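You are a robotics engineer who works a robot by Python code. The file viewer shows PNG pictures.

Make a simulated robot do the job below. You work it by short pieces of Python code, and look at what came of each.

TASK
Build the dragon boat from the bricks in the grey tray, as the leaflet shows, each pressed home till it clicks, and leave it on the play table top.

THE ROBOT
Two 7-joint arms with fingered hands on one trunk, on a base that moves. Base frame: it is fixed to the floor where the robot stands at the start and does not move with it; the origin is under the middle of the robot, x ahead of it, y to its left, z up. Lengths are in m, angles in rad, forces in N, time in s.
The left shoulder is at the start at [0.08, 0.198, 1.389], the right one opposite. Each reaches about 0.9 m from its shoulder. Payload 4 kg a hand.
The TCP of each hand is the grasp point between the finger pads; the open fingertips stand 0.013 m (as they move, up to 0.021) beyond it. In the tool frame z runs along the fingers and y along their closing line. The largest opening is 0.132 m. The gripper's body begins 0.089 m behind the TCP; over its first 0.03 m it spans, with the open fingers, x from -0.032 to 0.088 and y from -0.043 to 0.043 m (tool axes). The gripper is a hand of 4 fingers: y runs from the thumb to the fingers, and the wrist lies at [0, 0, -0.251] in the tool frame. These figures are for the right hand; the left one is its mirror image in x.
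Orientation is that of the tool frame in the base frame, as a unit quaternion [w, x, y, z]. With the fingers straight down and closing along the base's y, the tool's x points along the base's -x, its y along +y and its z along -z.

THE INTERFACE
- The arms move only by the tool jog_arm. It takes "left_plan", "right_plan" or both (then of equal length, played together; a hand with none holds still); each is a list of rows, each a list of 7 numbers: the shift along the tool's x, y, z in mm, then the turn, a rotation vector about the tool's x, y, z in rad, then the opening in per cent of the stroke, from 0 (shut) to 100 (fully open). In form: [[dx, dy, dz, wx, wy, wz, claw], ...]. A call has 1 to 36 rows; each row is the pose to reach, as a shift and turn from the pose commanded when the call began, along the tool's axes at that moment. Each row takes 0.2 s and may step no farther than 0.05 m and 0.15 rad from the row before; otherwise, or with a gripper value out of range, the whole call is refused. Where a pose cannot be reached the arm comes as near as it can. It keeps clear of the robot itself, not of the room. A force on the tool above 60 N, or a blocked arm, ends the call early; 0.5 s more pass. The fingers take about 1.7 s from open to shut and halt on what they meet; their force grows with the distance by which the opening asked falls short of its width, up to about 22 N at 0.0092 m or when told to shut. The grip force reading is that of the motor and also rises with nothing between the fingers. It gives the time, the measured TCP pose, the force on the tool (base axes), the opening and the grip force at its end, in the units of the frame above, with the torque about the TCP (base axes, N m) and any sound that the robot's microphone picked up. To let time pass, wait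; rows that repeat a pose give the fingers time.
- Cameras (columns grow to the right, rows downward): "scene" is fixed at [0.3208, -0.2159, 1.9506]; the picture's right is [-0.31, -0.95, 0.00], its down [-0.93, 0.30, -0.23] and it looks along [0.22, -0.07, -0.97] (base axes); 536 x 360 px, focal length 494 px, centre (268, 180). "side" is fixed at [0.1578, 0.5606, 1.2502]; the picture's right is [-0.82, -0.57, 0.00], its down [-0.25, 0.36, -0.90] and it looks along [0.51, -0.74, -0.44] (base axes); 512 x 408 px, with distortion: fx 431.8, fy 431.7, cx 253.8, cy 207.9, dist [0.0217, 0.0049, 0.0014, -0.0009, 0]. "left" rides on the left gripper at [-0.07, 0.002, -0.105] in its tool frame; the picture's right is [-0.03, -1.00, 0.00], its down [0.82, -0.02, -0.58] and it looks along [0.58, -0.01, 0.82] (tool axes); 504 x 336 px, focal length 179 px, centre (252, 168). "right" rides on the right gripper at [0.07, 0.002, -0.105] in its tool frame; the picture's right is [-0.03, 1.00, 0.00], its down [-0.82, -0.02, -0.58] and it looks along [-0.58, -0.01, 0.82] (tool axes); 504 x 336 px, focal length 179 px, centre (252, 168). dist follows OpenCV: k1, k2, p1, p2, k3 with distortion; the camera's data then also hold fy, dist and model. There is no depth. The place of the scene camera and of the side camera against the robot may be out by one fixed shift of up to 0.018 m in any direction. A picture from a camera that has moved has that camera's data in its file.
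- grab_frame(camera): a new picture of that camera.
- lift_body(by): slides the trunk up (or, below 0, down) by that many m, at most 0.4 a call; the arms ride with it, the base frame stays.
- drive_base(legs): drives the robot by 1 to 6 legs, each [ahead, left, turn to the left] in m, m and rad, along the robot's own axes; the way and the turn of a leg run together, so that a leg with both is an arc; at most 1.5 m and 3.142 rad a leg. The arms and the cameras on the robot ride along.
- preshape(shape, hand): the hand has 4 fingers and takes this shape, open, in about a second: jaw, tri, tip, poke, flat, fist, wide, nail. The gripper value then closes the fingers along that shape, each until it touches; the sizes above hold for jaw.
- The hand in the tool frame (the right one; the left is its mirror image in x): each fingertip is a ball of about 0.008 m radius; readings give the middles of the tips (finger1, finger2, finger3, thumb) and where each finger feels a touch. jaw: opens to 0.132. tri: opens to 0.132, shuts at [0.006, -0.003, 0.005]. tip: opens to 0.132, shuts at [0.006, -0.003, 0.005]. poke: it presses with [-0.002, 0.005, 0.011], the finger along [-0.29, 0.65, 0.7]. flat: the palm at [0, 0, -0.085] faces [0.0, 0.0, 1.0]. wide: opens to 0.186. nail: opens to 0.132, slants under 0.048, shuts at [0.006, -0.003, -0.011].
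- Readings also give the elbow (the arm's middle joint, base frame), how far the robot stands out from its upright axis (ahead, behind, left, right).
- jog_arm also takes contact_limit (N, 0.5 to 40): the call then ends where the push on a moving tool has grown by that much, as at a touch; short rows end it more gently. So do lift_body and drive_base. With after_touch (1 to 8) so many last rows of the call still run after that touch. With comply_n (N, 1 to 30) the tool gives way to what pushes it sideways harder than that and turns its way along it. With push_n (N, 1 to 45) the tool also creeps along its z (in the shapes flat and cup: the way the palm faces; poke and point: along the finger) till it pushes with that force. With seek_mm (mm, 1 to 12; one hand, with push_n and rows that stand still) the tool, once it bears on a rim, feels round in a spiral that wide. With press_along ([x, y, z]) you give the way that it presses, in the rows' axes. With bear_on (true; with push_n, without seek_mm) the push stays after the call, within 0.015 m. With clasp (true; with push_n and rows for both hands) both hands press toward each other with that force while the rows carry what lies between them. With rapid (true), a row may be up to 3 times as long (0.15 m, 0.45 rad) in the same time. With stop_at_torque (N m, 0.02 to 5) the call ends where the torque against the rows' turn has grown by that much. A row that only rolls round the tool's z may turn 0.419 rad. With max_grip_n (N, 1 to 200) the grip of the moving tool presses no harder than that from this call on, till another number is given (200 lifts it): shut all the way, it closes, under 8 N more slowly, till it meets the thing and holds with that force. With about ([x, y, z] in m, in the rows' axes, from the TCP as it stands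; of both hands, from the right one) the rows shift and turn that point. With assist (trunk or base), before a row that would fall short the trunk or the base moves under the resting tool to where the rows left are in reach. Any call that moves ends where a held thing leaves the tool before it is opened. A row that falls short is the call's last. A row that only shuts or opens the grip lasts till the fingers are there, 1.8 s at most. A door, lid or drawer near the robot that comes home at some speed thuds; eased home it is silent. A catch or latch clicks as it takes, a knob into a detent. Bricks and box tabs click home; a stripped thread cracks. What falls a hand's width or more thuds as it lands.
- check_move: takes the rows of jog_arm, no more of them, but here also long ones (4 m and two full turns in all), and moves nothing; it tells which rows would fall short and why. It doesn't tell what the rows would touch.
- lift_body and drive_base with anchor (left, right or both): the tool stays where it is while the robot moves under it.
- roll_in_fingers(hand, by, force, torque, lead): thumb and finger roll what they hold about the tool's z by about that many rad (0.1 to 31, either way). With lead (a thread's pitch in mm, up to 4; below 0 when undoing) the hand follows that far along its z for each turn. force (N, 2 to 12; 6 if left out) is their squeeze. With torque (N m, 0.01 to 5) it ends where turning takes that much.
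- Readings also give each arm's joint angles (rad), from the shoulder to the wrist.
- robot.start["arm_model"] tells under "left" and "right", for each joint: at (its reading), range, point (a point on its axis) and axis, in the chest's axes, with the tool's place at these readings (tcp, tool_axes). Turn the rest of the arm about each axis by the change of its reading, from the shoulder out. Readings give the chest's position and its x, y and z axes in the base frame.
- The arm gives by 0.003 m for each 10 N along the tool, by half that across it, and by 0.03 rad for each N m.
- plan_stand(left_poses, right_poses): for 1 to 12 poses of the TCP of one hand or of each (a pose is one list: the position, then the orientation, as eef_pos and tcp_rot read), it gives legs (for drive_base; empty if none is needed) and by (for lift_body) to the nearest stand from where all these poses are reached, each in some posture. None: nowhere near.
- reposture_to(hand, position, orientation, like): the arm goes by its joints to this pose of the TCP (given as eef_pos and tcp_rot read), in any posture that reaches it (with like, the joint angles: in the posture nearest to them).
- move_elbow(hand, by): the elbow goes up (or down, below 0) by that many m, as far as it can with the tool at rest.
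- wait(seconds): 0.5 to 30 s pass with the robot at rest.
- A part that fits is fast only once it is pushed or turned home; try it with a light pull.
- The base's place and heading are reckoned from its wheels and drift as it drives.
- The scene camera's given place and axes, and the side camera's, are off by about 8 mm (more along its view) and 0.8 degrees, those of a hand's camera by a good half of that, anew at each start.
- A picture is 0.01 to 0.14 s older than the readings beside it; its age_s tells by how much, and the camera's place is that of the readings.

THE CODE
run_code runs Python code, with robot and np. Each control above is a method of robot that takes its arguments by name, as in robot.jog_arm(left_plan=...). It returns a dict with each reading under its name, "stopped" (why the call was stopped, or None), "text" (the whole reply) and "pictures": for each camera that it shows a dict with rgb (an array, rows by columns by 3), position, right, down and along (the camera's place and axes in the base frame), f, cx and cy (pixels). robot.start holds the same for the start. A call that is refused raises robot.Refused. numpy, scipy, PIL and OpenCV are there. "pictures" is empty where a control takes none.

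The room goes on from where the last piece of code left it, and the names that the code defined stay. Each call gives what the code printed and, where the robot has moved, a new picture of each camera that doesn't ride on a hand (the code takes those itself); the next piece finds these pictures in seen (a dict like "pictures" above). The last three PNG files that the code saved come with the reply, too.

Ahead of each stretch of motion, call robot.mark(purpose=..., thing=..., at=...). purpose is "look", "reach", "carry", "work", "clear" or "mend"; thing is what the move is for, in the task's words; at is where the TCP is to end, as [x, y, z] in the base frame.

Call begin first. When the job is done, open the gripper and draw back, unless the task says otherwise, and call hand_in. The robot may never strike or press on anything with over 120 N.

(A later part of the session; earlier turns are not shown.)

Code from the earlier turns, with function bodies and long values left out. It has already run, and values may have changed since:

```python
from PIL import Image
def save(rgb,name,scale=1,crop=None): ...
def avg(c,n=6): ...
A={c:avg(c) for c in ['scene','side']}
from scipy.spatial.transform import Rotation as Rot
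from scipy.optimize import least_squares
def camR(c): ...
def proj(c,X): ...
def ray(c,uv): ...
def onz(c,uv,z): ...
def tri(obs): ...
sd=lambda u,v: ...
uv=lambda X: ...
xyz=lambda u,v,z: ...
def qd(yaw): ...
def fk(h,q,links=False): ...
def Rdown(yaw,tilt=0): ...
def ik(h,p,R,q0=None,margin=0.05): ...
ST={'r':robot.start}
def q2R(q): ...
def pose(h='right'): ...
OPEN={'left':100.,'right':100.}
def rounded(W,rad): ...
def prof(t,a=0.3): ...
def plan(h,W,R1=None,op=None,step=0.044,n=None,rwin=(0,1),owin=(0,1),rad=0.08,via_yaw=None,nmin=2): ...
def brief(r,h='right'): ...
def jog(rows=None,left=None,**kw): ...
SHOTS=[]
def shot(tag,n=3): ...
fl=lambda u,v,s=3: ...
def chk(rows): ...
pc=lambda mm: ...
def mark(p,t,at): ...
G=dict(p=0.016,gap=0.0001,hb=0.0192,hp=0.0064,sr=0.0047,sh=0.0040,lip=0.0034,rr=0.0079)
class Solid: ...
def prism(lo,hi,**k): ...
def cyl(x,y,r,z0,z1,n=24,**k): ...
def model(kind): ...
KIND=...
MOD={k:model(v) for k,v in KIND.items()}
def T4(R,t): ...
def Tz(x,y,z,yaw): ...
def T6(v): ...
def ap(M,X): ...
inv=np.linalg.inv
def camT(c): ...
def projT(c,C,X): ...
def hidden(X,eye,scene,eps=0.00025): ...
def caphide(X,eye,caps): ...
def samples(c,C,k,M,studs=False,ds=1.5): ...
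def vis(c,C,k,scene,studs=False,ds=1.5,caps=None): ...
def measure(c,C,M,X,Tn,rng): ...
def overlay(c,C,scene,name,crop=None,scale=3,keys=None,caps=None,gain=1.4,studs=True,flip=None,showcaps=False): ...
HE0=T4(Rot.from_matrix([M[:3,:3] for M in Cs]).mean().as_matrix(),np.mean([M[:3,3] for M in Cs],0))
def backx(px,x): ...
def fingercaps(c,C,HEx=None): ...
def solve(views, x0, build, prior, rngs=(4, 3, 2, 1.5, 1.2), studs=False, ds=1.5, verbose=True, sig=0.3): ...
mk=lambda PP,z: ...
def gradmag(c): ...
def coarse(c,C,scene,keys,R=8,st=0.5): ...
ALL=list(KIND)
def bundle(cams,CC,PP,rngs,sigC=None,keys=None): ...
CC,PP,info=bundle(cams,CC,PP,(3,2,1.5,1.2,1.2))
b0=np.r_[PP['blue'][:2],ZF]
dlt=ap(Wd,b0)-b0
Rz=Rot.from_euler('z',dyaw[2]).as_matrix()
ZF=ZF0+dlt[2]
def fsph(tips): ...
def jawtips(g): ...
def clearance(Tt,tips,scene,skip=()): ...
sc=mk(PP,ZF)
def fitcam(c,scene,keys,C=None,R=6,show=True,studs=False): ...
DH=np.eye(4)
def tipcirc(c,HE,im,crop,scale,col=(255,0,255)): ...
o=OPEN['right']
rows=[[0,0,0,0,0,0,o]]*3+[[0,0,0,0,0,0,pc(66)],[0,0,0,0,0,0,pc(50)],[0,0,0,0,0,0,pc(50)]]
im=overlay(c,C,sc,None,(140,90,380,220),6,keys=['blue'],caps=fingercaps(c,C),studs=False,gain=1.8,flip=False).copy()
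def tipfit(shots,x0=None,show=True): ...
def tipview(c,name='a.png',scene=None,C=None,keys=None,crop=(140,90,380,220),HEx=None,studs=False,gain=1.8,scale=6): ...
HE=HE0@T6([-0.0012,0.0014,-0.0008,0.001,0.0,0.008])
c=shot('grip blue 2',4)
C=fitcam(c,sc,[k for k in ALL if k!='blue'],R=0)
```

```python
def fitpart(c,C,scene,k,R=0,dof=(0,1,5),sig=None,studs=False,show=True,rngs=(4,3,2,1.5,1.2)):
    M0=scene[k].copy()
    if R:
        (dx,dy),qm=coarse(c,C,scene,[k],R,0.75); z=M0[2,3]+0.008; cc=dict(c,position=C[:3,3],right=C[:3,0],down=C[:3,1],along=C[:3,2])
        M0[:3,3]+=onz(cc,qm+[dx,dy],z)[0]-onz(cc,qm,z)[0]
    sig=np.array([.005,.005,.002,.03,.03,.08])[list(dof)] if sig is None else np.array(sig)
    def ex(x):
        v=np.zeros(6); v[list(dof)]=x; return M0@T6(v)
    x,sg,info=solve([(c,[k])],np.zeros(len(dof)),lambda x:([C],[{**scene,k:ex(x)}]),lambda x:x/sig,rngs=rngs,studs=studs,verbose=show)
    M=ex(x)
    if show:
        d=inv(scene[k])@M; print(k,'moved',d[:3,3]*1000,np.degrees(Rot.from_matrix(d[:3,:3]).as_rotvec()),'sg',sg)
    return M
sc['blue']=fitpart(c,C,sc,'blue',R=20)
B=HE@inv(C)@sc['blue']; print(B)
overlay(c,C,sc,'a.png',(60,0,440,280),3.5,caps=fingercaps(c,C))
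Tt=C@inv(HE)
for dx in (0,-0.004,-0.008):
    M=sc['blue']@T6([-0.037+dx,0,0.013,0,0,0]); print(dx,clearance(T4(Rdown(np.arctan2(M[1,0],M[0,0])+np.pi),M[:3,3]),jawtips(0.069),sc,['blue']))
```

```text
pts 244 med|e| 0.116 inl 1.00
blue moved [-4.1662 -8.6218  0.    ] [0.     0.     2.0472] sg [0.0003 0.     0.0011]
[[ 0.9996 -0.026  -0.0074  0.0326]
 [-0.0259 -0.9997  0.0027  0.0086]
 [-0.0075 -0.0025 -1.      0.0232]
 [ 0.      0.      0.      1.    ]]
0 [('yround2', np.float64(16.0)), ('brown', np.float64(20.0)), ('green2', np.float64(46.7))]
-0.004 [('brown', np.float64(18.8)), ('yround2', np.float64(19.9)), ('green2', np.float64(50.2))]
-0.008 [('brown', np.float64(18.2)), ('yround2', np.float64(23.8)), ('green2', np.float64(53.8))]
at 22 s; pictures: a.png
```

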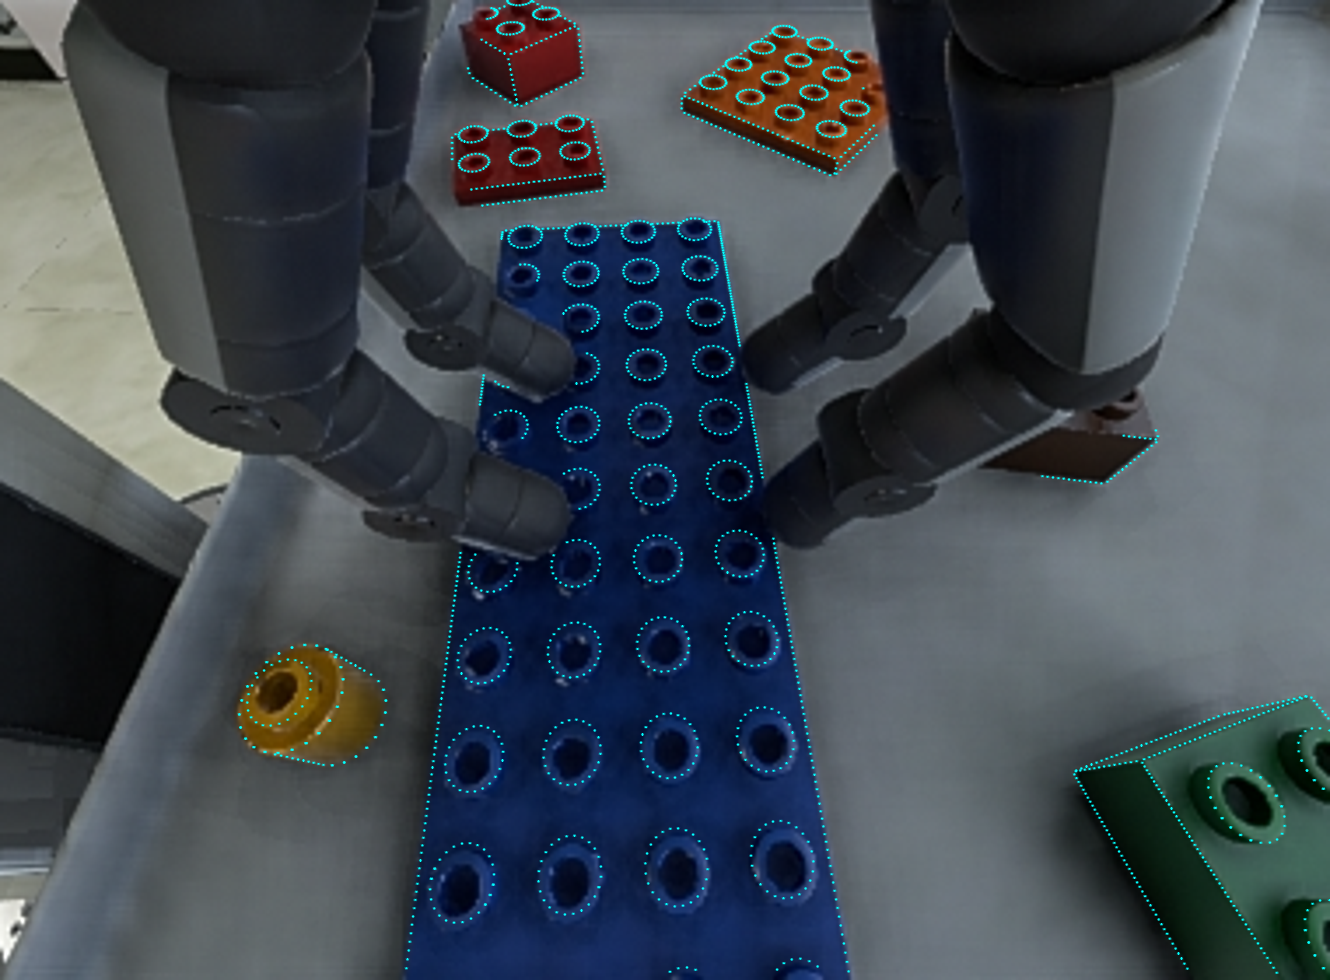

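```python
fitcam(SHOTS[0],mk(PP,ZF),ALL,C=T4(Rz,b0+dlt-Rz@b0)@CC[3],R=0); fitcam(SHOTS[1],mk(PP,ZF),ALL,C=T4(Rz,b0+dlt-Rz@b0)@CC[4],R=0)
def toolread(c):
    A_=T4(c['R'],c['p']); B_=camT(c)@inv(HE0)
    return T4(Rot.from_matrix([A_[:3,:3],B_[:3,:3]]).mean().as_matrix(),(A_[:3,3]+B_[:3,3])/2)
def calib(extra=None,show=True,tipprior=True):
    sh=[(i,c) for i,c in enumerate(SHOTS) if 'C' in c]; o=np.array([0.62,-0.1,ZF])
    def f(x):
        HEx=HE0@T6(x[:6]); res=[]
        for i,c in sh:
            w=x[7:11] if i>1 else np.r_[x[11:13],x[9],x[13]]
            Cm=c['C'].copy(); Cm[:3,3]=(Cm[:3,3]-o)*(1+x[6]); Cm=Tz(*(o+w[:3]),w[3])@Cm
            d=inv(toolread(c))@Cm@inv(HEx); res+=list(d[:3,3]/0.001)+list(Rot.from_matrix(d[:3,:3]).as_rotvec()/0.0025)
        res+=list(x[:6]/np.array([.003]*3+[.006]*3))+[x[6]/0.02]+list((x[11:13]-x[7:9])/0.004)+[(x[13]-x[10])/0.008]
        if tipprior:
            D_=HEx@inv(HE0); a=ap(D_,[0,0,0.005])-[0,0,0.005]; ray_=np.array([-0.537,0,0.843]); nr=np.array([0.843,0,0.537])
            res+=[(a[1]+0.0011)/0.0003,(a@nr+0.0011)/0.0003,(a@ray_+0.002)/0.0014,(Rot.from_matrix(D_[:3,:3]).as_rotvec()[2]-0.005)/0.003]
        if extra: res+=list(extra(x,HEx))
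        return np.array(res)
    s=least_squares(f,np.zeros(14),x_scale=1e-3); sg=np.sqrt(np.diag(np.linalg.inv(s.jac.T@s.jac)))
    if show:
        print('HE',s.x[:6],'\n  sg',sg[:6],'\nscale',s.x[6],sg[6],'map',s.x[7:11],sg[7:11],'rms',np.sqrt(np.mean(s.fun**2)))
        print('tcp shift',ap(HE0@T6(s.x[:6])@inv(HE0),[0,0,0.005])-[0,0,0.005])
    return s.x,o
x,o=calib()
for c in SHOTS:
    if 'C' in c:
        Cm=c['C'].copy(); Cm[:3,3]=(Cm[:3,3]-o)*(1+x[6]); print(c['tag'],(Cm@inv(HE0@T6(x[:6])))[2,3])
```

```text
pts 734 med|e| 0.191 inl 0.88
cam dev (cam axes) [-0.0033  0.0002 -0.0041] [ 0.0069 -0.0042  0.0051] sg [0.0012 0.0011 0.0011 0.0026 0.0025 0.0013]
pts 630 med|e| 0.166 inl 0.84
cam dev (cam axes) [-0.0027  0.0034  0.0006] [ 0.0151 -0.0002  0.0081] sg [0.0007 0.0012 0.0008 0.0036 0.0015 0.0012]
HE [-0.0012  0.0018 -0.0017  0.0049  0.0004  0.0066] 
  sg [0.0003 0.0003 0.001  0.0009 0.0015 0.0016] 
scale -0.01819481049791064 0.003638868453470328 map [ 0.0003 -0.0011  0.0057 -0.0054] [0.0005 0.0007 0.0012 0.0022] rms 0.7738214993589736
tcp shift [ 0.0001 -0.0011 -0.0021]
start 0.21680989995286576
pre-drive 0.25110397819564334
hover blue 0.0842514775390996
low blue 0.020045776469424195
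touch blue 0.013520828790955272
touch blue2 0.013596834611168077
grip blue 0.01967620778792102
grip blue 2 0.02034885355990014
at 22 s; pictures: none, as the robot has not moved
```

```python
def applycal(x,o):
    global HE,ZF,MOD,DH
    s=1+x[6]; Wm=Tz(*(o+x[7:10]),x[10])
    def tf(M): 
        M=M.copy(); M[:3,3]=(M[:3,3]-o)*s; return Wm@M
    for k in sc: sc[k]=tf(sc[k])
    for c in SHOTS:
        if 'C' in c: c['C']=tf(c['C'])
    for k in G: G[k]*=s
    MOD.update({k:model(v) for k,v in KIND.items()}); ZF=o[2]+x[9]; HE=HE0@T6(x[:6]); DH=T6(x[:6])
    print('pitch',G['p'],'ZF',ZF)
G['sh']=0.0044
applycal(x,o)
c=SHOTS[-1]; C=c['C']; Tt=C@inv(HE)
def yawof(M): return np.arctan2(M[1,0],M[0,0])
def planT(Tnow,W,R1=None,**k):
    # path given in the map frame, from the tool pose Tnow as the camera finds it
    keep=ST['r']; q=Rot.from_matrix(Tnow[:3,:3]).as_quat()
    ST['r']={'right_eef_pos':Tnow[:3,3],'right_tcp_rot':[q[3],q[0],q[1],q[2]]}
    try: return plan('right',W,R1,**k)
    finally: ST['r']=keep
def row(Tnow,X,R1,o): return list(Tnow[:3,:3].T@(np.array(X)-Tnow[:3,3])*1000)+list(Rot.from_matrix(Tnow[:3,:3].T@R1).as_rotvec())+[o]
X=ap(sc['blue'],[-0.033,0,0.013]); R1=Rdown(yawof(sc['blue'])+np.pi); p=Tt[:3,3]; up=np.array([0,0,1.])
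o0=OPEN['right']; o1=pc(68.5)
rows=[row(Tt,p+up*0.004,Tt[:3,:3],o0),row(Tt,p+up*0.008,Tt[:3,:3],o0),row(Tt,(p+X)/2*[1,1,0]+up*(p[2]+0.009),R1,pc(53)),row(Tt,X+up*0.015,R1,o1),row(Tt,X+up*0.012,R1,o1),row(Tt,X+up*0.007,R1,o1),row(Tt,X+up*0.003,R1,o1)]
print(np.round(rows,3))
mark('mend','blue plate',X)
r=jog(rows)
def look(tag,keys=None,R=0,n=3,scene=None):
    c=shot(tag,n); scene=sc if scene is None else scene; C=fitcam(c,scene,keys or [k for k in ALL if k in scene],R=R); Tt=C@inv(HE)
    print('tool uvz',uv(Tt[:3,3]),'over floor %.1f mm'%((Tt[2,3]-ZF)*1000),'z',Tt[:3,2]); return c,C,Tt
c,C,Tt=look('retry',[k for k in ALL if k!='blue']); sc['blue']=fitpart(c,C,sc,'blue'); print(inv(Tt)@sc['blue'])
tipview(c,scene=sc,C=C,keys=['blue'],studs=True)
```

```text
pitch 0.01570888303203343 ZF 0.765120483276133
[[-0.045  0.012 -4.     0.     0.     0.    28.788]
 [-0.09   0.025 -7.999  0.     0.     0.    28.788]
 [ 0.263  4.759 -8.989  0.003  0.011 -0.027 40.152]
 [ 0.644  9.487 -7.629  0.003  0.011 -0.027 51.894]
 [ 0.677  9.478 -4.63   0.003  0.011 -0.027 51.894]
 [ 0.734  9.462  0.37   0.003  0.011 -0.027 51.894]
 [ 0.779  9.45   4.37   0.003  0.011 -0.027 51.894]]
t 23.5 stop None | pos [ 0.5907 -0.0554  0.7804] uvz [0.589  0.0711 0.7804] yaw-TH 93.97 z [ 0.0056 -0.0004 -1.    ] | F [0.6, -0.6, -0.1] M [-0.01, 0.0, -0.02] gap 0.0673 grip 0.1
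    right_fingertips: [[0.0182, 0.0417, 0.0061], [-0.0187, 0.0418, 0.005], [-0.0182, -0.0408, 0.0061], [0.0177, -0.042, 0.0048]]
    right joints allow a turn about the tool's z of: [3.665, -2.793]
pts 710 med|e| 0.270 inl 0.82
cam dev (cam axes) [-0.0009  0.0009 -0.0015] [0.0043 0.0021 0.0059] sg [0.0001 0.0001 0.0001 0.0007 0.0007 0.0004]
tool uvz [0.5893 0.0727 0.7802] over floor 15.1 mm z [ 0.0047  0.0016 -1.    ]
pts 350 med|e| 0.102 inl 1.00
blue moved [-0.2639 -1.2666  0.    ] [0.    0.    0.385] sg [0.0003 0.     0.0008]
[[ 1.     -0.0036 -0.0023  0.0333]
 [-0.0036 -1.     -0.0044  0.0015]
 [-0.0023  0.0044 -1.      0.015 ]
 [ 0.      0.      0.      1.    ]]
at 24 s; pictures: scene, side, a.png
```

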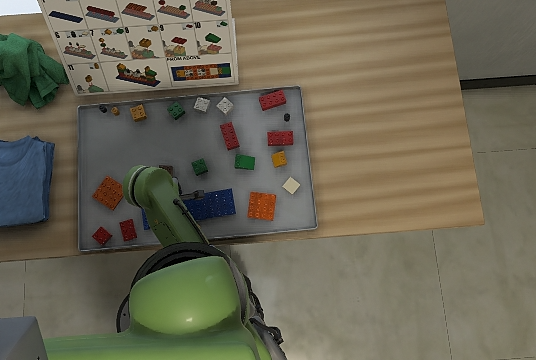

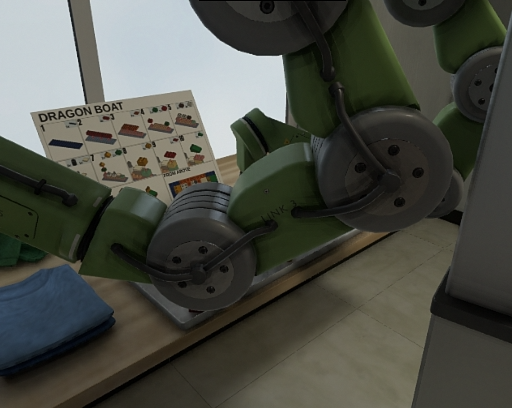

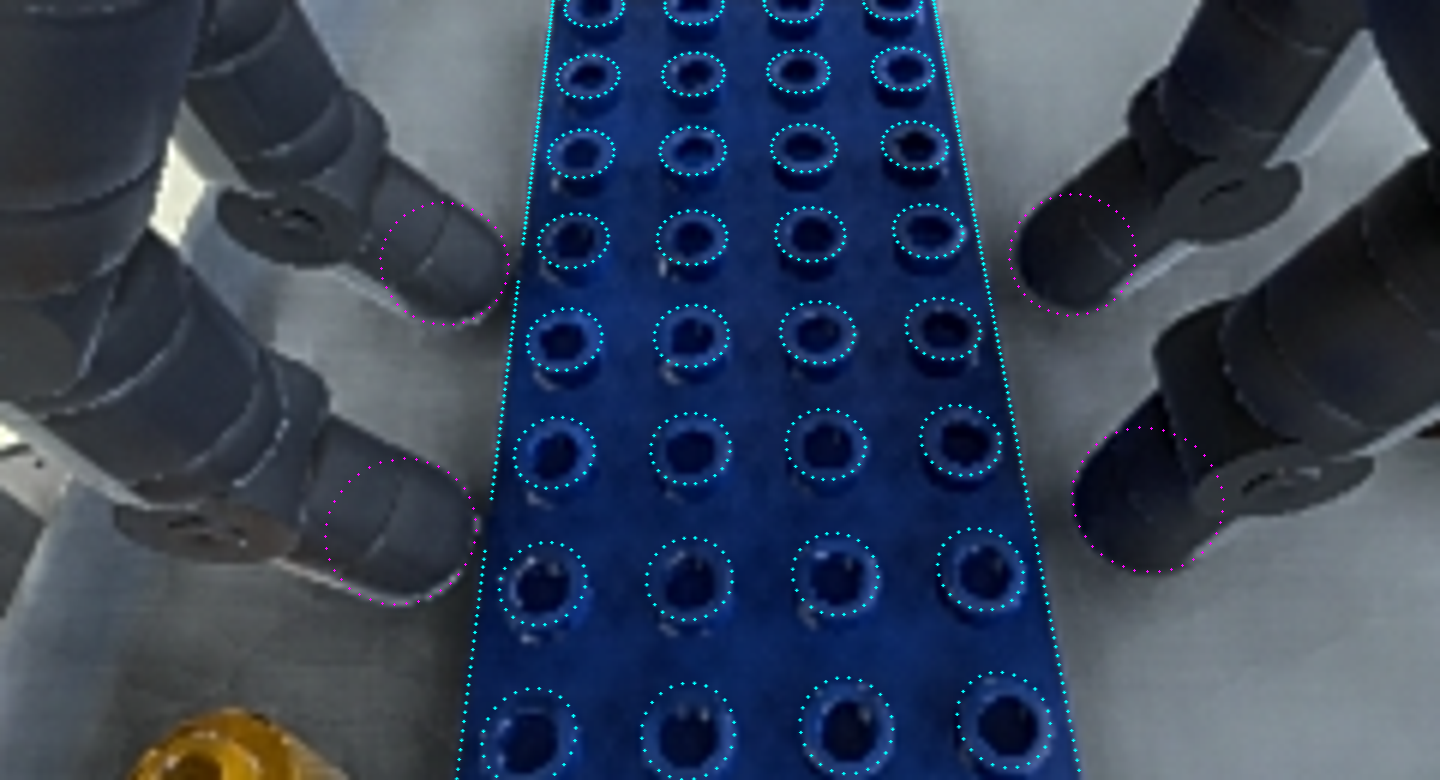

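```python
o=OPEN['right']
r=jog([[0,1.4,2,0,0,0,o],[0,1.4,3.5,0,0,0,o]]+[[0,1.4,4,0,0,0,o]]*3)
c,C,Tt=look('retry down',[k for k in ALL if k!='blue']); sc['blue']=fitpart(c,C,sc,'blue'); print(inv(Tt)@sc['blue'])
```

```text
t 24.6 stop None | pos [ 0.5896 -0.0554  0.7775] uvz [0.5879 0.0709 0.7775] yaw-TH 93.97 z [ 0.0043  0.0011 -1.    ] | F [0.3, -0.5, 5.7] M [0.03, 0.11, 0.01] gap 0.0684 grip 0.1
    right_mean force: [-0.54, -1.19, 8.6]
    right_fingertips: [[0.0179, 0.043, 0.0052], [-0.0187, 0.0418, 0.005], [-0.0181, -0.0424, 0.0048], [0.0177, -0.042, 0.0048]]
    right_touch: [[0.0174, 0.0438, 0.0142], -, [-0.0182, -0.0442, 0.0146], -]
    right joints allow a turn about the tool's z of: [3.665, -2.793]
pts 695 med|e| 0.243 inl 0.78
cam dev (cam axes) [ 0.0004  0.0007 -0.0016] [0.0047 0.001  0.0069] sg [0.0001 0.0001 0.0001 0.0007 0.0006 0.0004]
tool uvz [0.5884 0.0726 0.7787] over floor 13.6 mm z [ 0.0038  0.0022 -1.    ]
pts 365 med|e| 0.110 inl 1.00
blue moved [-0.057  -0.0793  0.    ] [ 0.      0.     -0.0167] sg [0.0003 0.     0.0008]
[[ 1.     -0.0025 -0.0028  0.0332]
 [-0.0025 -1.     -0.0035  0.0007]
 [-0.0027  0.0035 -1.      0.0135]
 [ 0.      0.      0.      1.    ]]
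at 25 s; pictures: scene, side
```

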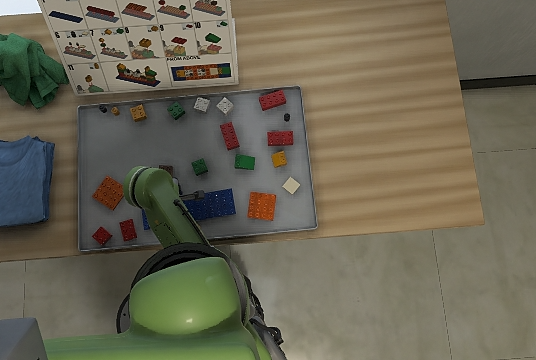

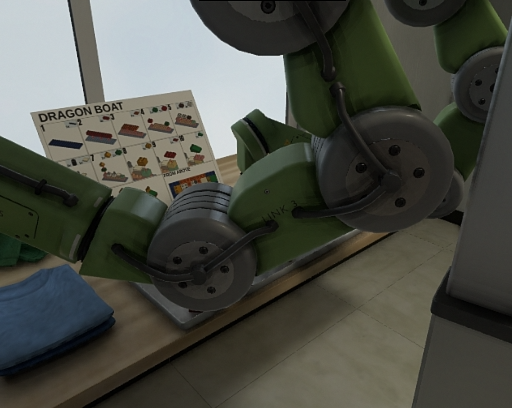

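```python
r=jog([[0,0,0,0,0,0,pc(56)]]*3,max_grip_n=7)
c,C,Tt=look('retry shut',[k for k in ALL if k!='blue']); sc['blue']=fitpart(c,C,sc,'blue'); print(inv(Tt)@sc['blue'])
tipview(c,scene=sc,C=C,keys=['blue'],studs=False)
```

```text
t 26.1 stop None | pos [ 0.5894 -0.0547  0.7811] uvz [0.5876 0.0715 0.7811] yaw-TH 93.48 z [ 0.0115  0.002  -0.9999] | F [0.3, -2.5, 9.7] M [0.04, 0.06, -0.03] gap 0.0522 grip 1.0
    right_mean force: [-1.0, -1.84, 12.34]
    right_fingertips: [[0.0184, 0.0325, 0.005], [-0.0182, 0.0334, 0.0058], [-0.0177, -0.0343, 0.0048], [0.0181, -0.0335, 0.0044]]
    right joints allow a turn about the tool's z of: [3.665, -2.793]
pts 711 med|e| 0.250 inl 0.80
cam dev (cam axes) [-0.0011  0.0003 -0.0008] [ 0.0054 -0.0001  0.0064] sg [0.0001 0.0001 0.0001 0.0007 0.0006 0.0004]
tool uvz [0.5886 0.0719 0.7821] over floor 17.0 mm z [ 0.0123  0.0009 -0.9999]
pts 270 med|e| 0.107 inl 1.00
blue moved [-0.1127  1.963   0.    ] [0.     0.     0.3092] sg [0.0003 0.     0.0009]
[[ 0.9999 -0.0148 -0.0028  0.0323]
 [-0.0149 -0.9998 -0.012  -0.0012]
 [-0.0026  0.012  -0.9999  0.0169]
 [ 0.      0.      0.      1.    ]]
at 26 s; pictures: scene, side, a.png
```

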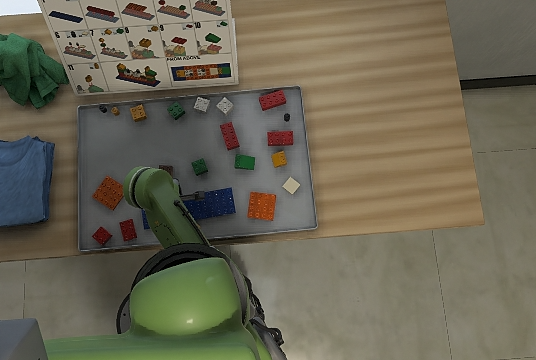

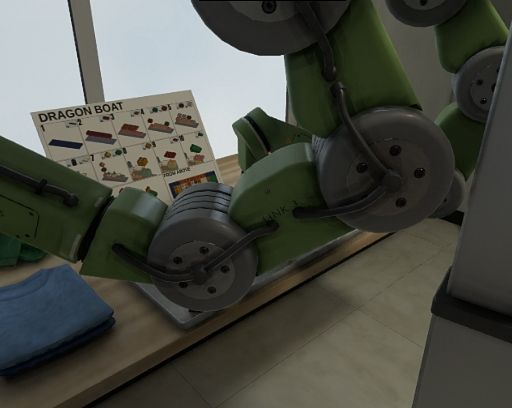

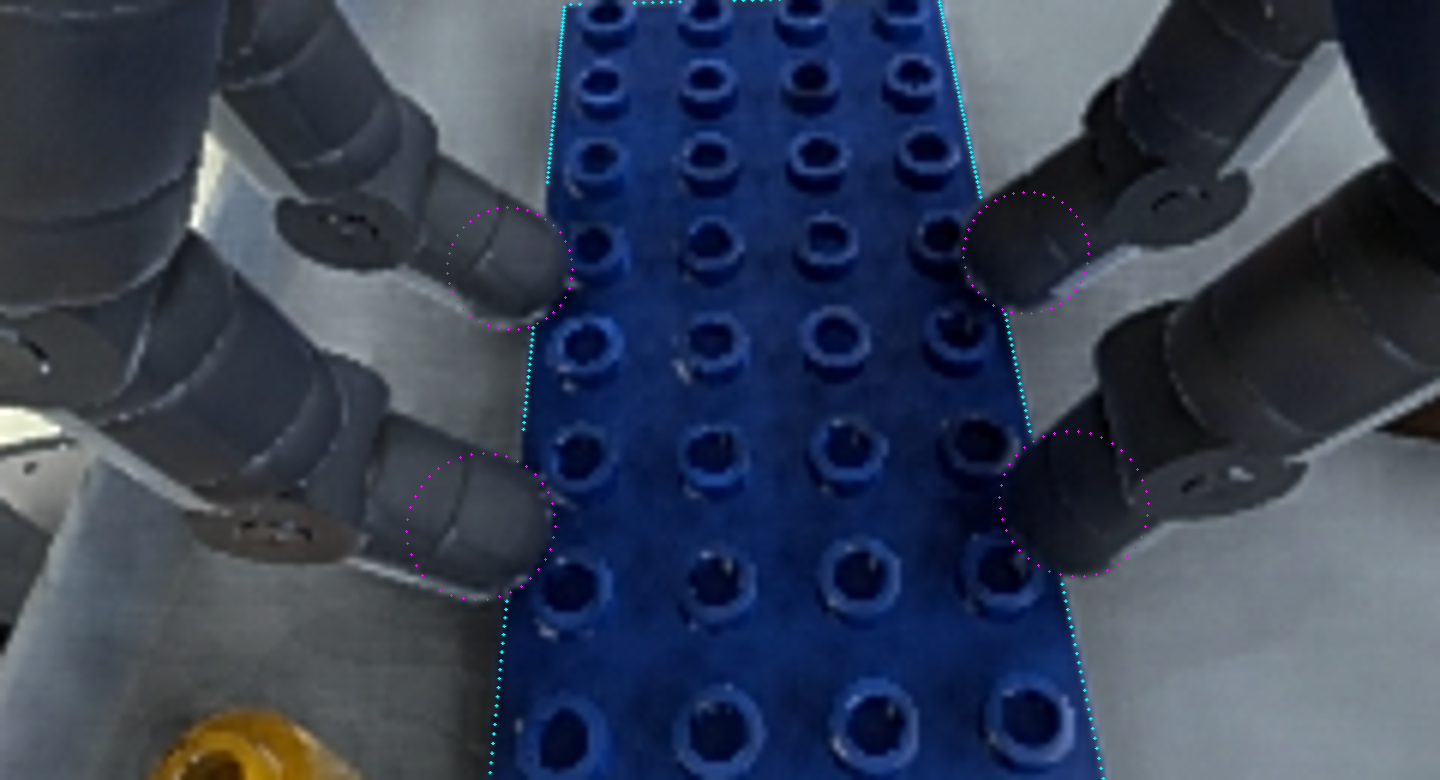

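```python
o=OPEN['right']
r=jog([[0,0,z,0,0,0,o] for z in (-3,-6,-9,-12,-13)])
c,C,Tt=look('retry lift',[k for k in ALL if k!='blue']); M=fitpart(c,C,sc,'blue',dof=(0,1,2,3,4,5)); print(inv(Tt)@M)
tipview(c,scene={**sc,'blue':M},C=C,keys=['blue'],studs=False)
```

```text
t 27.6 stop stopped in row 5 (right hand): the held thing left the tool; the commanded pose is now the measured one | pos [ 0.5886 -0.0542  0.7855] uvz [0.5867 0.0718 0.7855] yaw-TH 93.89 z [ 0.0056 -0.0004 -1.    ] | F [0.2, 0.0, -0.2] M [0.0, -0.01, 0.0] gap 0.056 grip 0.1
    right_fingertips: [[0.018, 0.0357, 0.0056], [-0.0185, 0.0361, 0.0046], [-0.0183, -0.0358, 0.0057], [0.0175, -0.0363, 0.0054]]
    right joints allow a turn about the tool's z of: [3.665, -2.793]
    stopped in row 5 (right hand): the held thing left the tool; the commanded pose is now the measured one
pts 692 med|e| 0.254 inl 0.84
cam dev (cam axes) [ 0.0001  0.0008 -0.0018] [0.0042 0.0017 0.0053] sg [0.0001 0.0001 0.0001 0.0007 0.0007 0.0005]
tool uvz [0.5868 0.0717 0.7859] over floor 20.8 mm z [ 0.0045  0.0017 -1.    ]
pts 297 med|e| 0.094 inl 1.00
blue moved [-0.5352 -0.1148  0.0691] [ 0.0903 -0.2054  0.0609] sg [0.0006 0.     0.0002 0.0132 0.0033 0.0009]
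[[ 0.9999 -0.01   -0.0059  0.0318]
 [-0.01   -0.9999 -0.0026 -0.0029]
 [-0.0059  0.0026 -1.      0.0206]
 [ 0.      0.      0.      1.    ]]
at 28 s; pictures: scene, side, a.png
```

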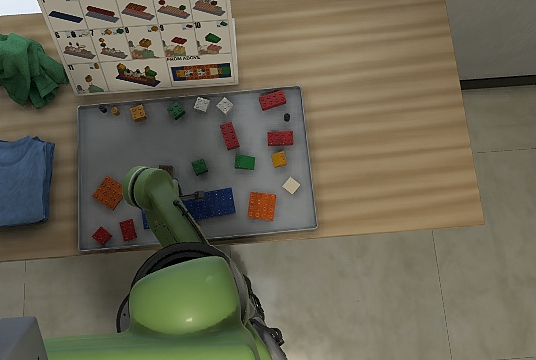

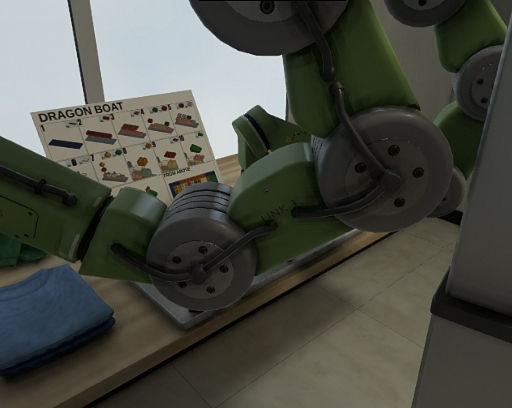

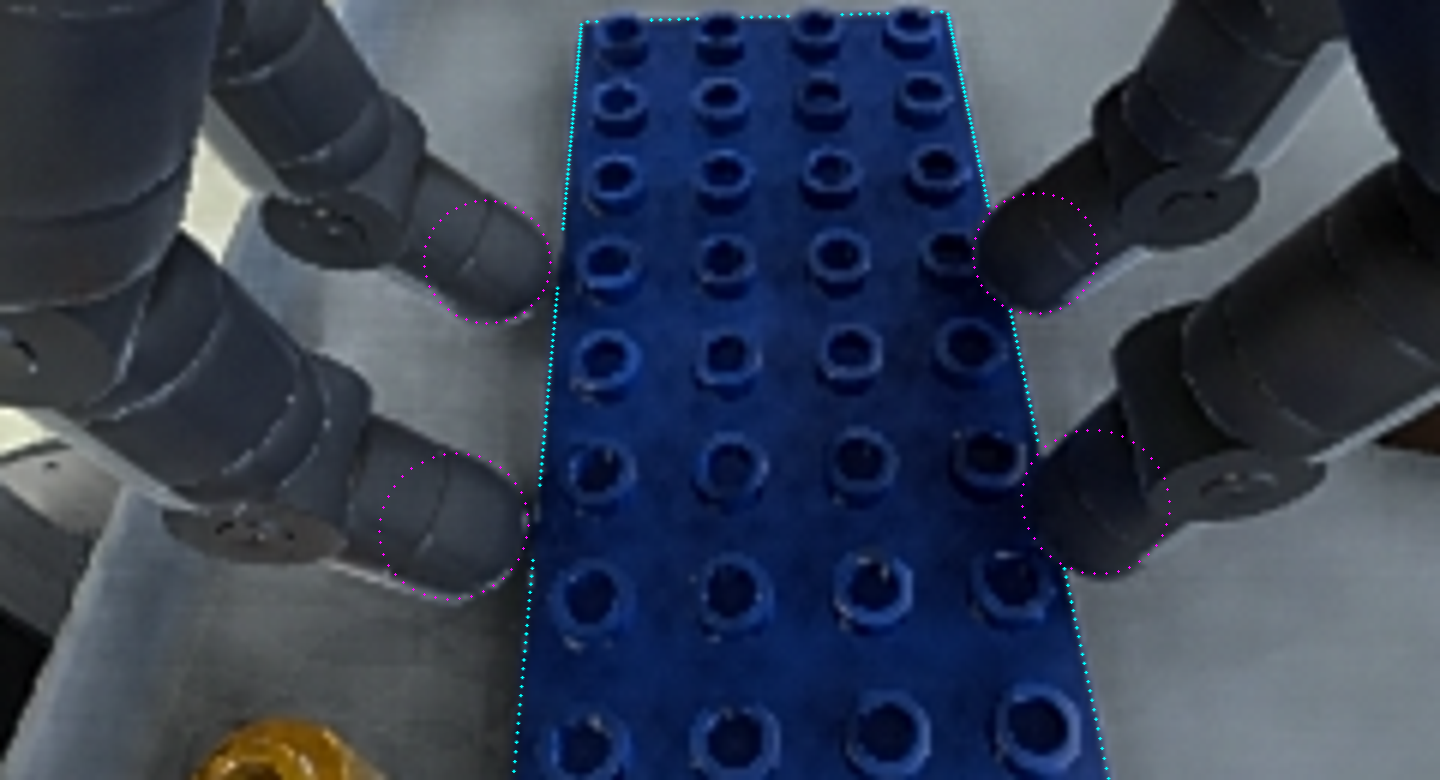

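```python
sc['blue']=fitpart(c,C,sc,'blue',show=False)
X=ap(sc['blue'],[-0.032,0,0.0146]); R1=Rdown(yawof(sc['blue'])+np.pi); p=Tt[:3,3]; o1=pc(68)
rows=[row(Tt,[X[0],X[1],p[2]+0.001],R1,o1),row(Tt,X+up*0.003,R1,o1),row(Tt,X,R1,o1),row(Tt,X,R1,o1)]
mark('mend','blue plate',X)
r=jog(rows)
c,C,Tt=look('try3',[k for k in ALL if k!='blue']); sc['blue']=fitpart(c,C,sc,'blue'); print(inv(Tt)@sc['blue'])
```

```text
t 28.9 stop None | pos [ 0.5903 -0.0541  0.7802] uvz [0.5883 0.0723 0.7802] yaw-TH 94.38 z [ 0.0041 -0.0017 -1.    ] | F [1.1, -0.3, -0.6] M [0.01, 0.0, -0.01] gap 0.0673 grip 0.0
    right_fingertips: [[0.0185, 0.0421, 0.0044], [-0.0182, 0.0413, 0.0049], [-0.0177, -0.0414, 0.0062], [0.0179, -0.0416, 0.0044]]
    right joints allow a turn about the tool's z of: [3.665, -2.793]
pts 697 med|e| 0.269 inl 0.80
cam dev (cam axes) [-0.0009  0.0007 -0.0017] [0.005  0.0007 0.0076] sg [0.0001 0.0001 0.0001 0.0007 0.0007 0.0004]
tool uvz [0.59   0.0726 0.7805] over floor 15.4 mm z [ 0.0043  0.0014 -1.    ]
pts 361 med|e| 0.109 inl 1.00
blue moved [-0.0202 -0.0789  0.    ] [ 0.    0.   -0.01] sg [0.0003 0.     0.0008]
[[ 1.     -0.0015 -0.002   0.0328]
 [-0.0015 -1.     -0.0041  0.0007]
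 [-0.0019  0.0041 -1.      0.0154]
 [ 0.      0.      0.      1.    ]]
at 29 s; pictures: scene, side
```

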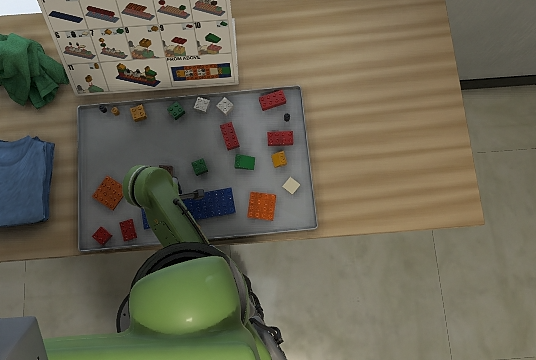

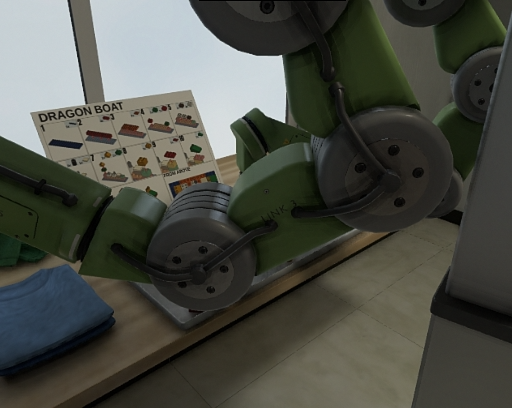

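```python
o=OPEN['right']
r=jog([[0,0.4,1.2,0,0,0,o],[0,0.4,1.2,0,0,0,o]]+[[0,0.4,1.2,0,0,0,pc(59)]]*3,max_grip_n=5)
c,C,Tt=look('try3 shut',[k for k in ALL if k!='blue']); M=fitpart(c,C,sc,'blue',dof=(0,1,2,3,4,5)); print(inv(Tt)@M)
tipview(c,scene={**sc,'blue':M},C=C,keys=['blue'],studs=False)
```

```text
t 30.7 stop None | pos [ 0.5902 -0.0549  0.7804] uvz [0.5884 0.0715 0.7804] yaw-TH 94.38 z [ 0.0056 -0.0004 -1.    ] | F [-0.6, -2.3, 9.9] M [-0.04, 0.03, 0.01] gap 0.0561 grip 1.1
    right_mean force: [-0.45, -0.83, 4.95]
    right_fingertips: [[0.0176, 0.0348, 0.0047], [-0.0177, 0.0356, 0.0034], [-0.0179, -0.0355, 0.0054], [0.0175, -0.0357, 0.0046]]
    right joints allow a turn about the tool's z of: [3.665, -2.793]
pts 710 med|e| 0.264 inl 0.81
cam dev (cam axes) [ 0.0008  0.0024 -0.0015] [0.0034 0.0008 0.0074] sg [0.0001 0.0001 0.0001 0.0007 0.0006 0.0004]
tool uvz [0.5895 0.0727 0.7816] over floor 16.4 mm z [ 0.0053  0.0004 -1.    ]
pts 287 med|e| 0.086 inl 1.00
blue moved [-0.3807  0.0375  0.1377] [-0.136  -0.2533 -0.0103] sg [0.0005 0.     0.0002 0.013  0.0031 0.0009]
[[ 1.     -0.0019 -0.0056  0.0325]
 [-0.0019 -1.     -0.0076  0.0001]
 [-0.0055  0.0076 -1.      0.0163]
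 [ 0.      0.      0.      1.    ]]
at 31 s; pictures: scene, side, a.png
```

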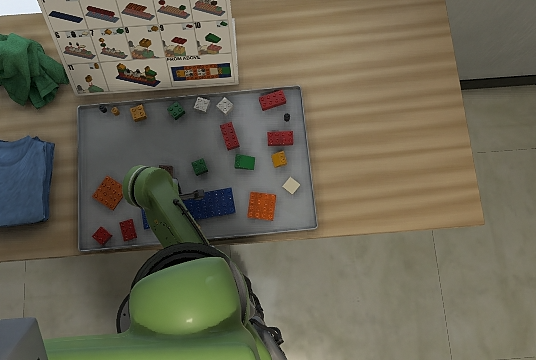

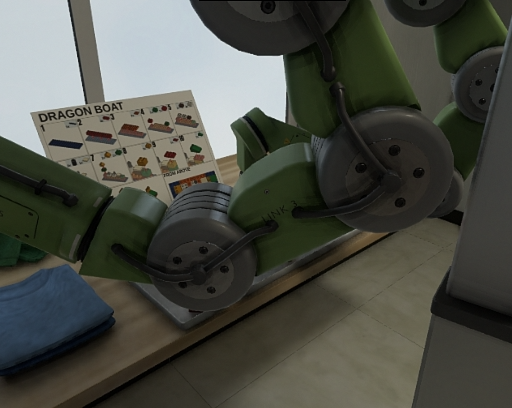

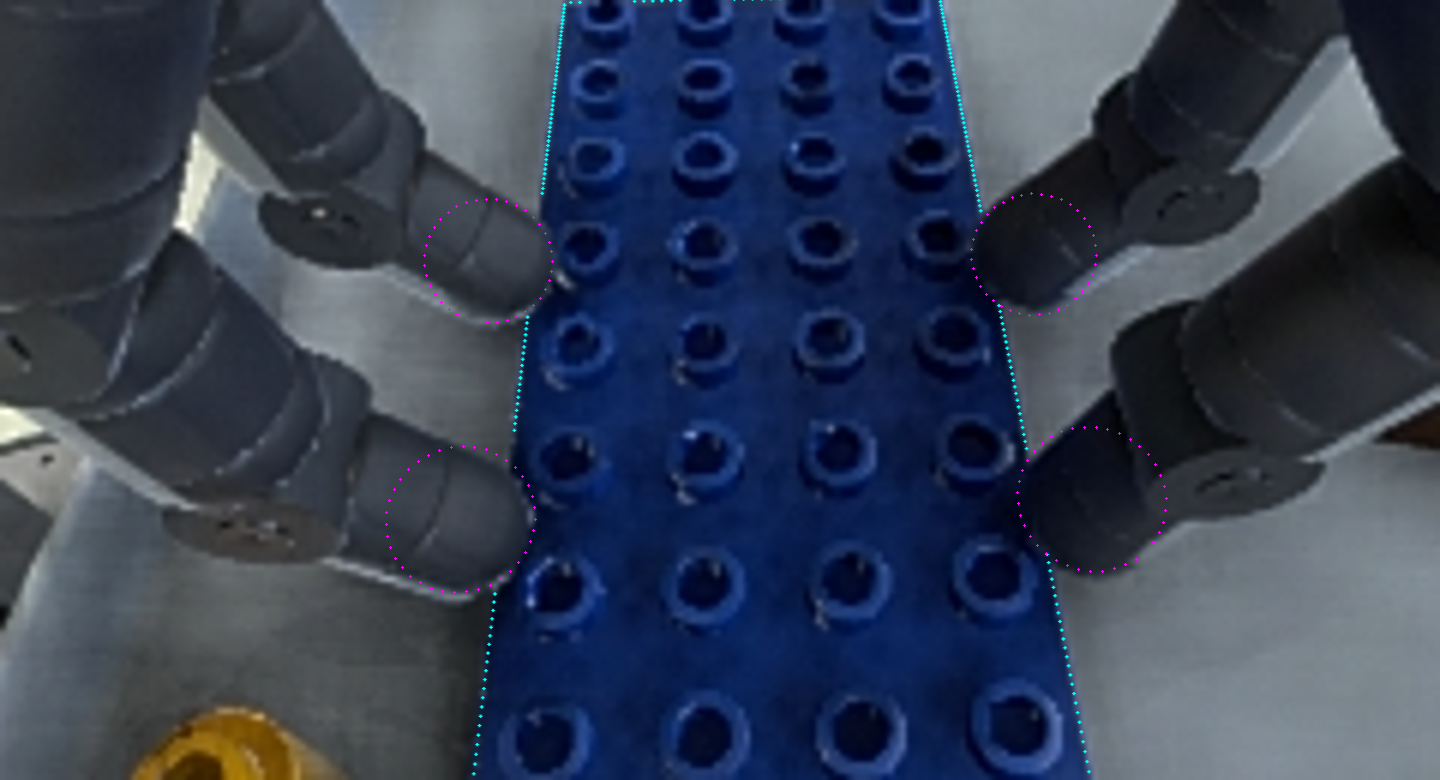

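```python
def bx(u,v,x):
    d=HE[:3,:3]@np.array([(u-252)/178.9,(v-168)/178.9,1]); return HE[:3,3]+d*(x-HE[0,3])/d[0]
cr=lambda u,v:(380-u/6,220-v/6)
data={'132':[fl(372,605),fl(1138,583),fl(462,440),fl(1040,432),fl(318,515)],
'84':[fl(435,610),fl(1048,583),fl(482,455),fl(1017,438),fl(300,508)],
'76':[cr(165,524),cr(1312,478),cr(265,220),cr(1265,197),fl(328,514)],
'68':[cr(205,528),cr(1275,482),cr(287,222),cr(1228,195),cr(-25,340)],
'56':[cr(250,528),cr(1232,480),cr(325,225),cr(1188,202),cr(0,350)],
'37':[cr(338,537),cr(1160,492),cr(397,232),cr(1130,215),cr(35,355)]}
for hw in (0.009,0.011):
  print('half width',hw)
  for k,d in data.items():
    print(k,'dip near',bx(*d[0],0.018+hw)[1:],bx(*d[1],0.018+hw)[1:],'far',bx(*d[2],-0.018+hw)[1:],bx(*d[3],-0.018+hw)[1:],'pip',bx(*d[4],0.018+hw+0.002)[1:])
print([ (c['tag'],i) for i,c in enumerate(SHOTS)])
save(np.clip(SHOTS[9]['rgb']*1.7,0,255)[::-1,::-1],'a.png',3)
```

```text
half width 0.009
132 dip near [ 0.068  -0.0198] [-0.0677 -0.0193] far [ 0.0614 -0.0223] [-0.0618 -0.02  ] pip [ 0.056  -0.0505]
84 dip near [ 0.0585 -0.0169] [-0.0509 -0.0204] far [ 0.0593 -0.0173] [-0.0575 -0.0183] pip [ 0.0572 -0.0521]
76 dip near [ 0.0551 -0.0167] [-0.0479 -0.0191] far [ 0.0549 -0.0161] [-0.0558 -0.0155] pip [ 0.0547 -0.0507]
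68 dip near [ 0.052  -0.0156] [-0.0448 -0.0185] far [ 0.0526 -0.0157] [-0.0514 -0.016 ] pip [ 0.0514 -0.0496]
56 dip near [ 0.0481 -0.0153] [-0.0407 -0.0191] far [ 0.0487 -0.015 ] [-0.0473 -0.015 ] pip [ 0.0505 -0.0484]
37 dip near [ 0.0409 -0.0127] [-0.0348 -0.0171] far [ 0.0412 -0.0135] [-0.0413 -0.013 ] pip [ 0.0487 -0.0477]
half width 0.011
132 dip near [ 0.0648 -0.024 ] [-0.0643 -0.0236] far [ 0.0598 -0.0244] [-0.0601 -0.0223] pip [ 0.0533 -0.0533]
84 dip near [ 0.0557 -0.0213] [-0.0484 -0.0246] far [ 0.0578 -0.0196] [-0.0559 -0.0206] pip [ 0.0543 -0.0549]
76 dip near [ 0.0525 -0.021 ] [-0.0455 -0.0233] far [ 0.0535 -0.0185] [-0.0543 -0.0179] pip [ 0.052  -0.0535]
68 dip near [ 0.0496 -0.02  ] [-0.0426 -0.0227] far [ 0.0513 -0.018 ] [-0.0501 -0.0184] pip [ 0.0489 -0.0525]
56 dip near [ 0.0458 -0.0197] [-0.0386 -0.0234] far [ 0.0475 -0.0174] [-0.046  -0.0174] pip [ 0.0481 -0.0513]
37 dip near [ 0.039  -0.0172] [-0.0331 -0.0214] far [ 0.0402 -0.0159] [-0.0402 -0.0154] pip [ 0.0463 -0.0506]
[('start', 0), ('pre-drive', 1), ('look1', 2), ('look2', 3), ('hover blue', 4), ('low blue', 5), ('touch blue', 6), ('touch blue2', 7), ('grip blue', 8), ('grip blue 2', 9), ('retry', 10), ('retry down', 11), ('retry shut', 12), ('retry lift', 13), ('try3', 14), ('try3 shut', 15)]
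at 31 s; pictures: a.png
```

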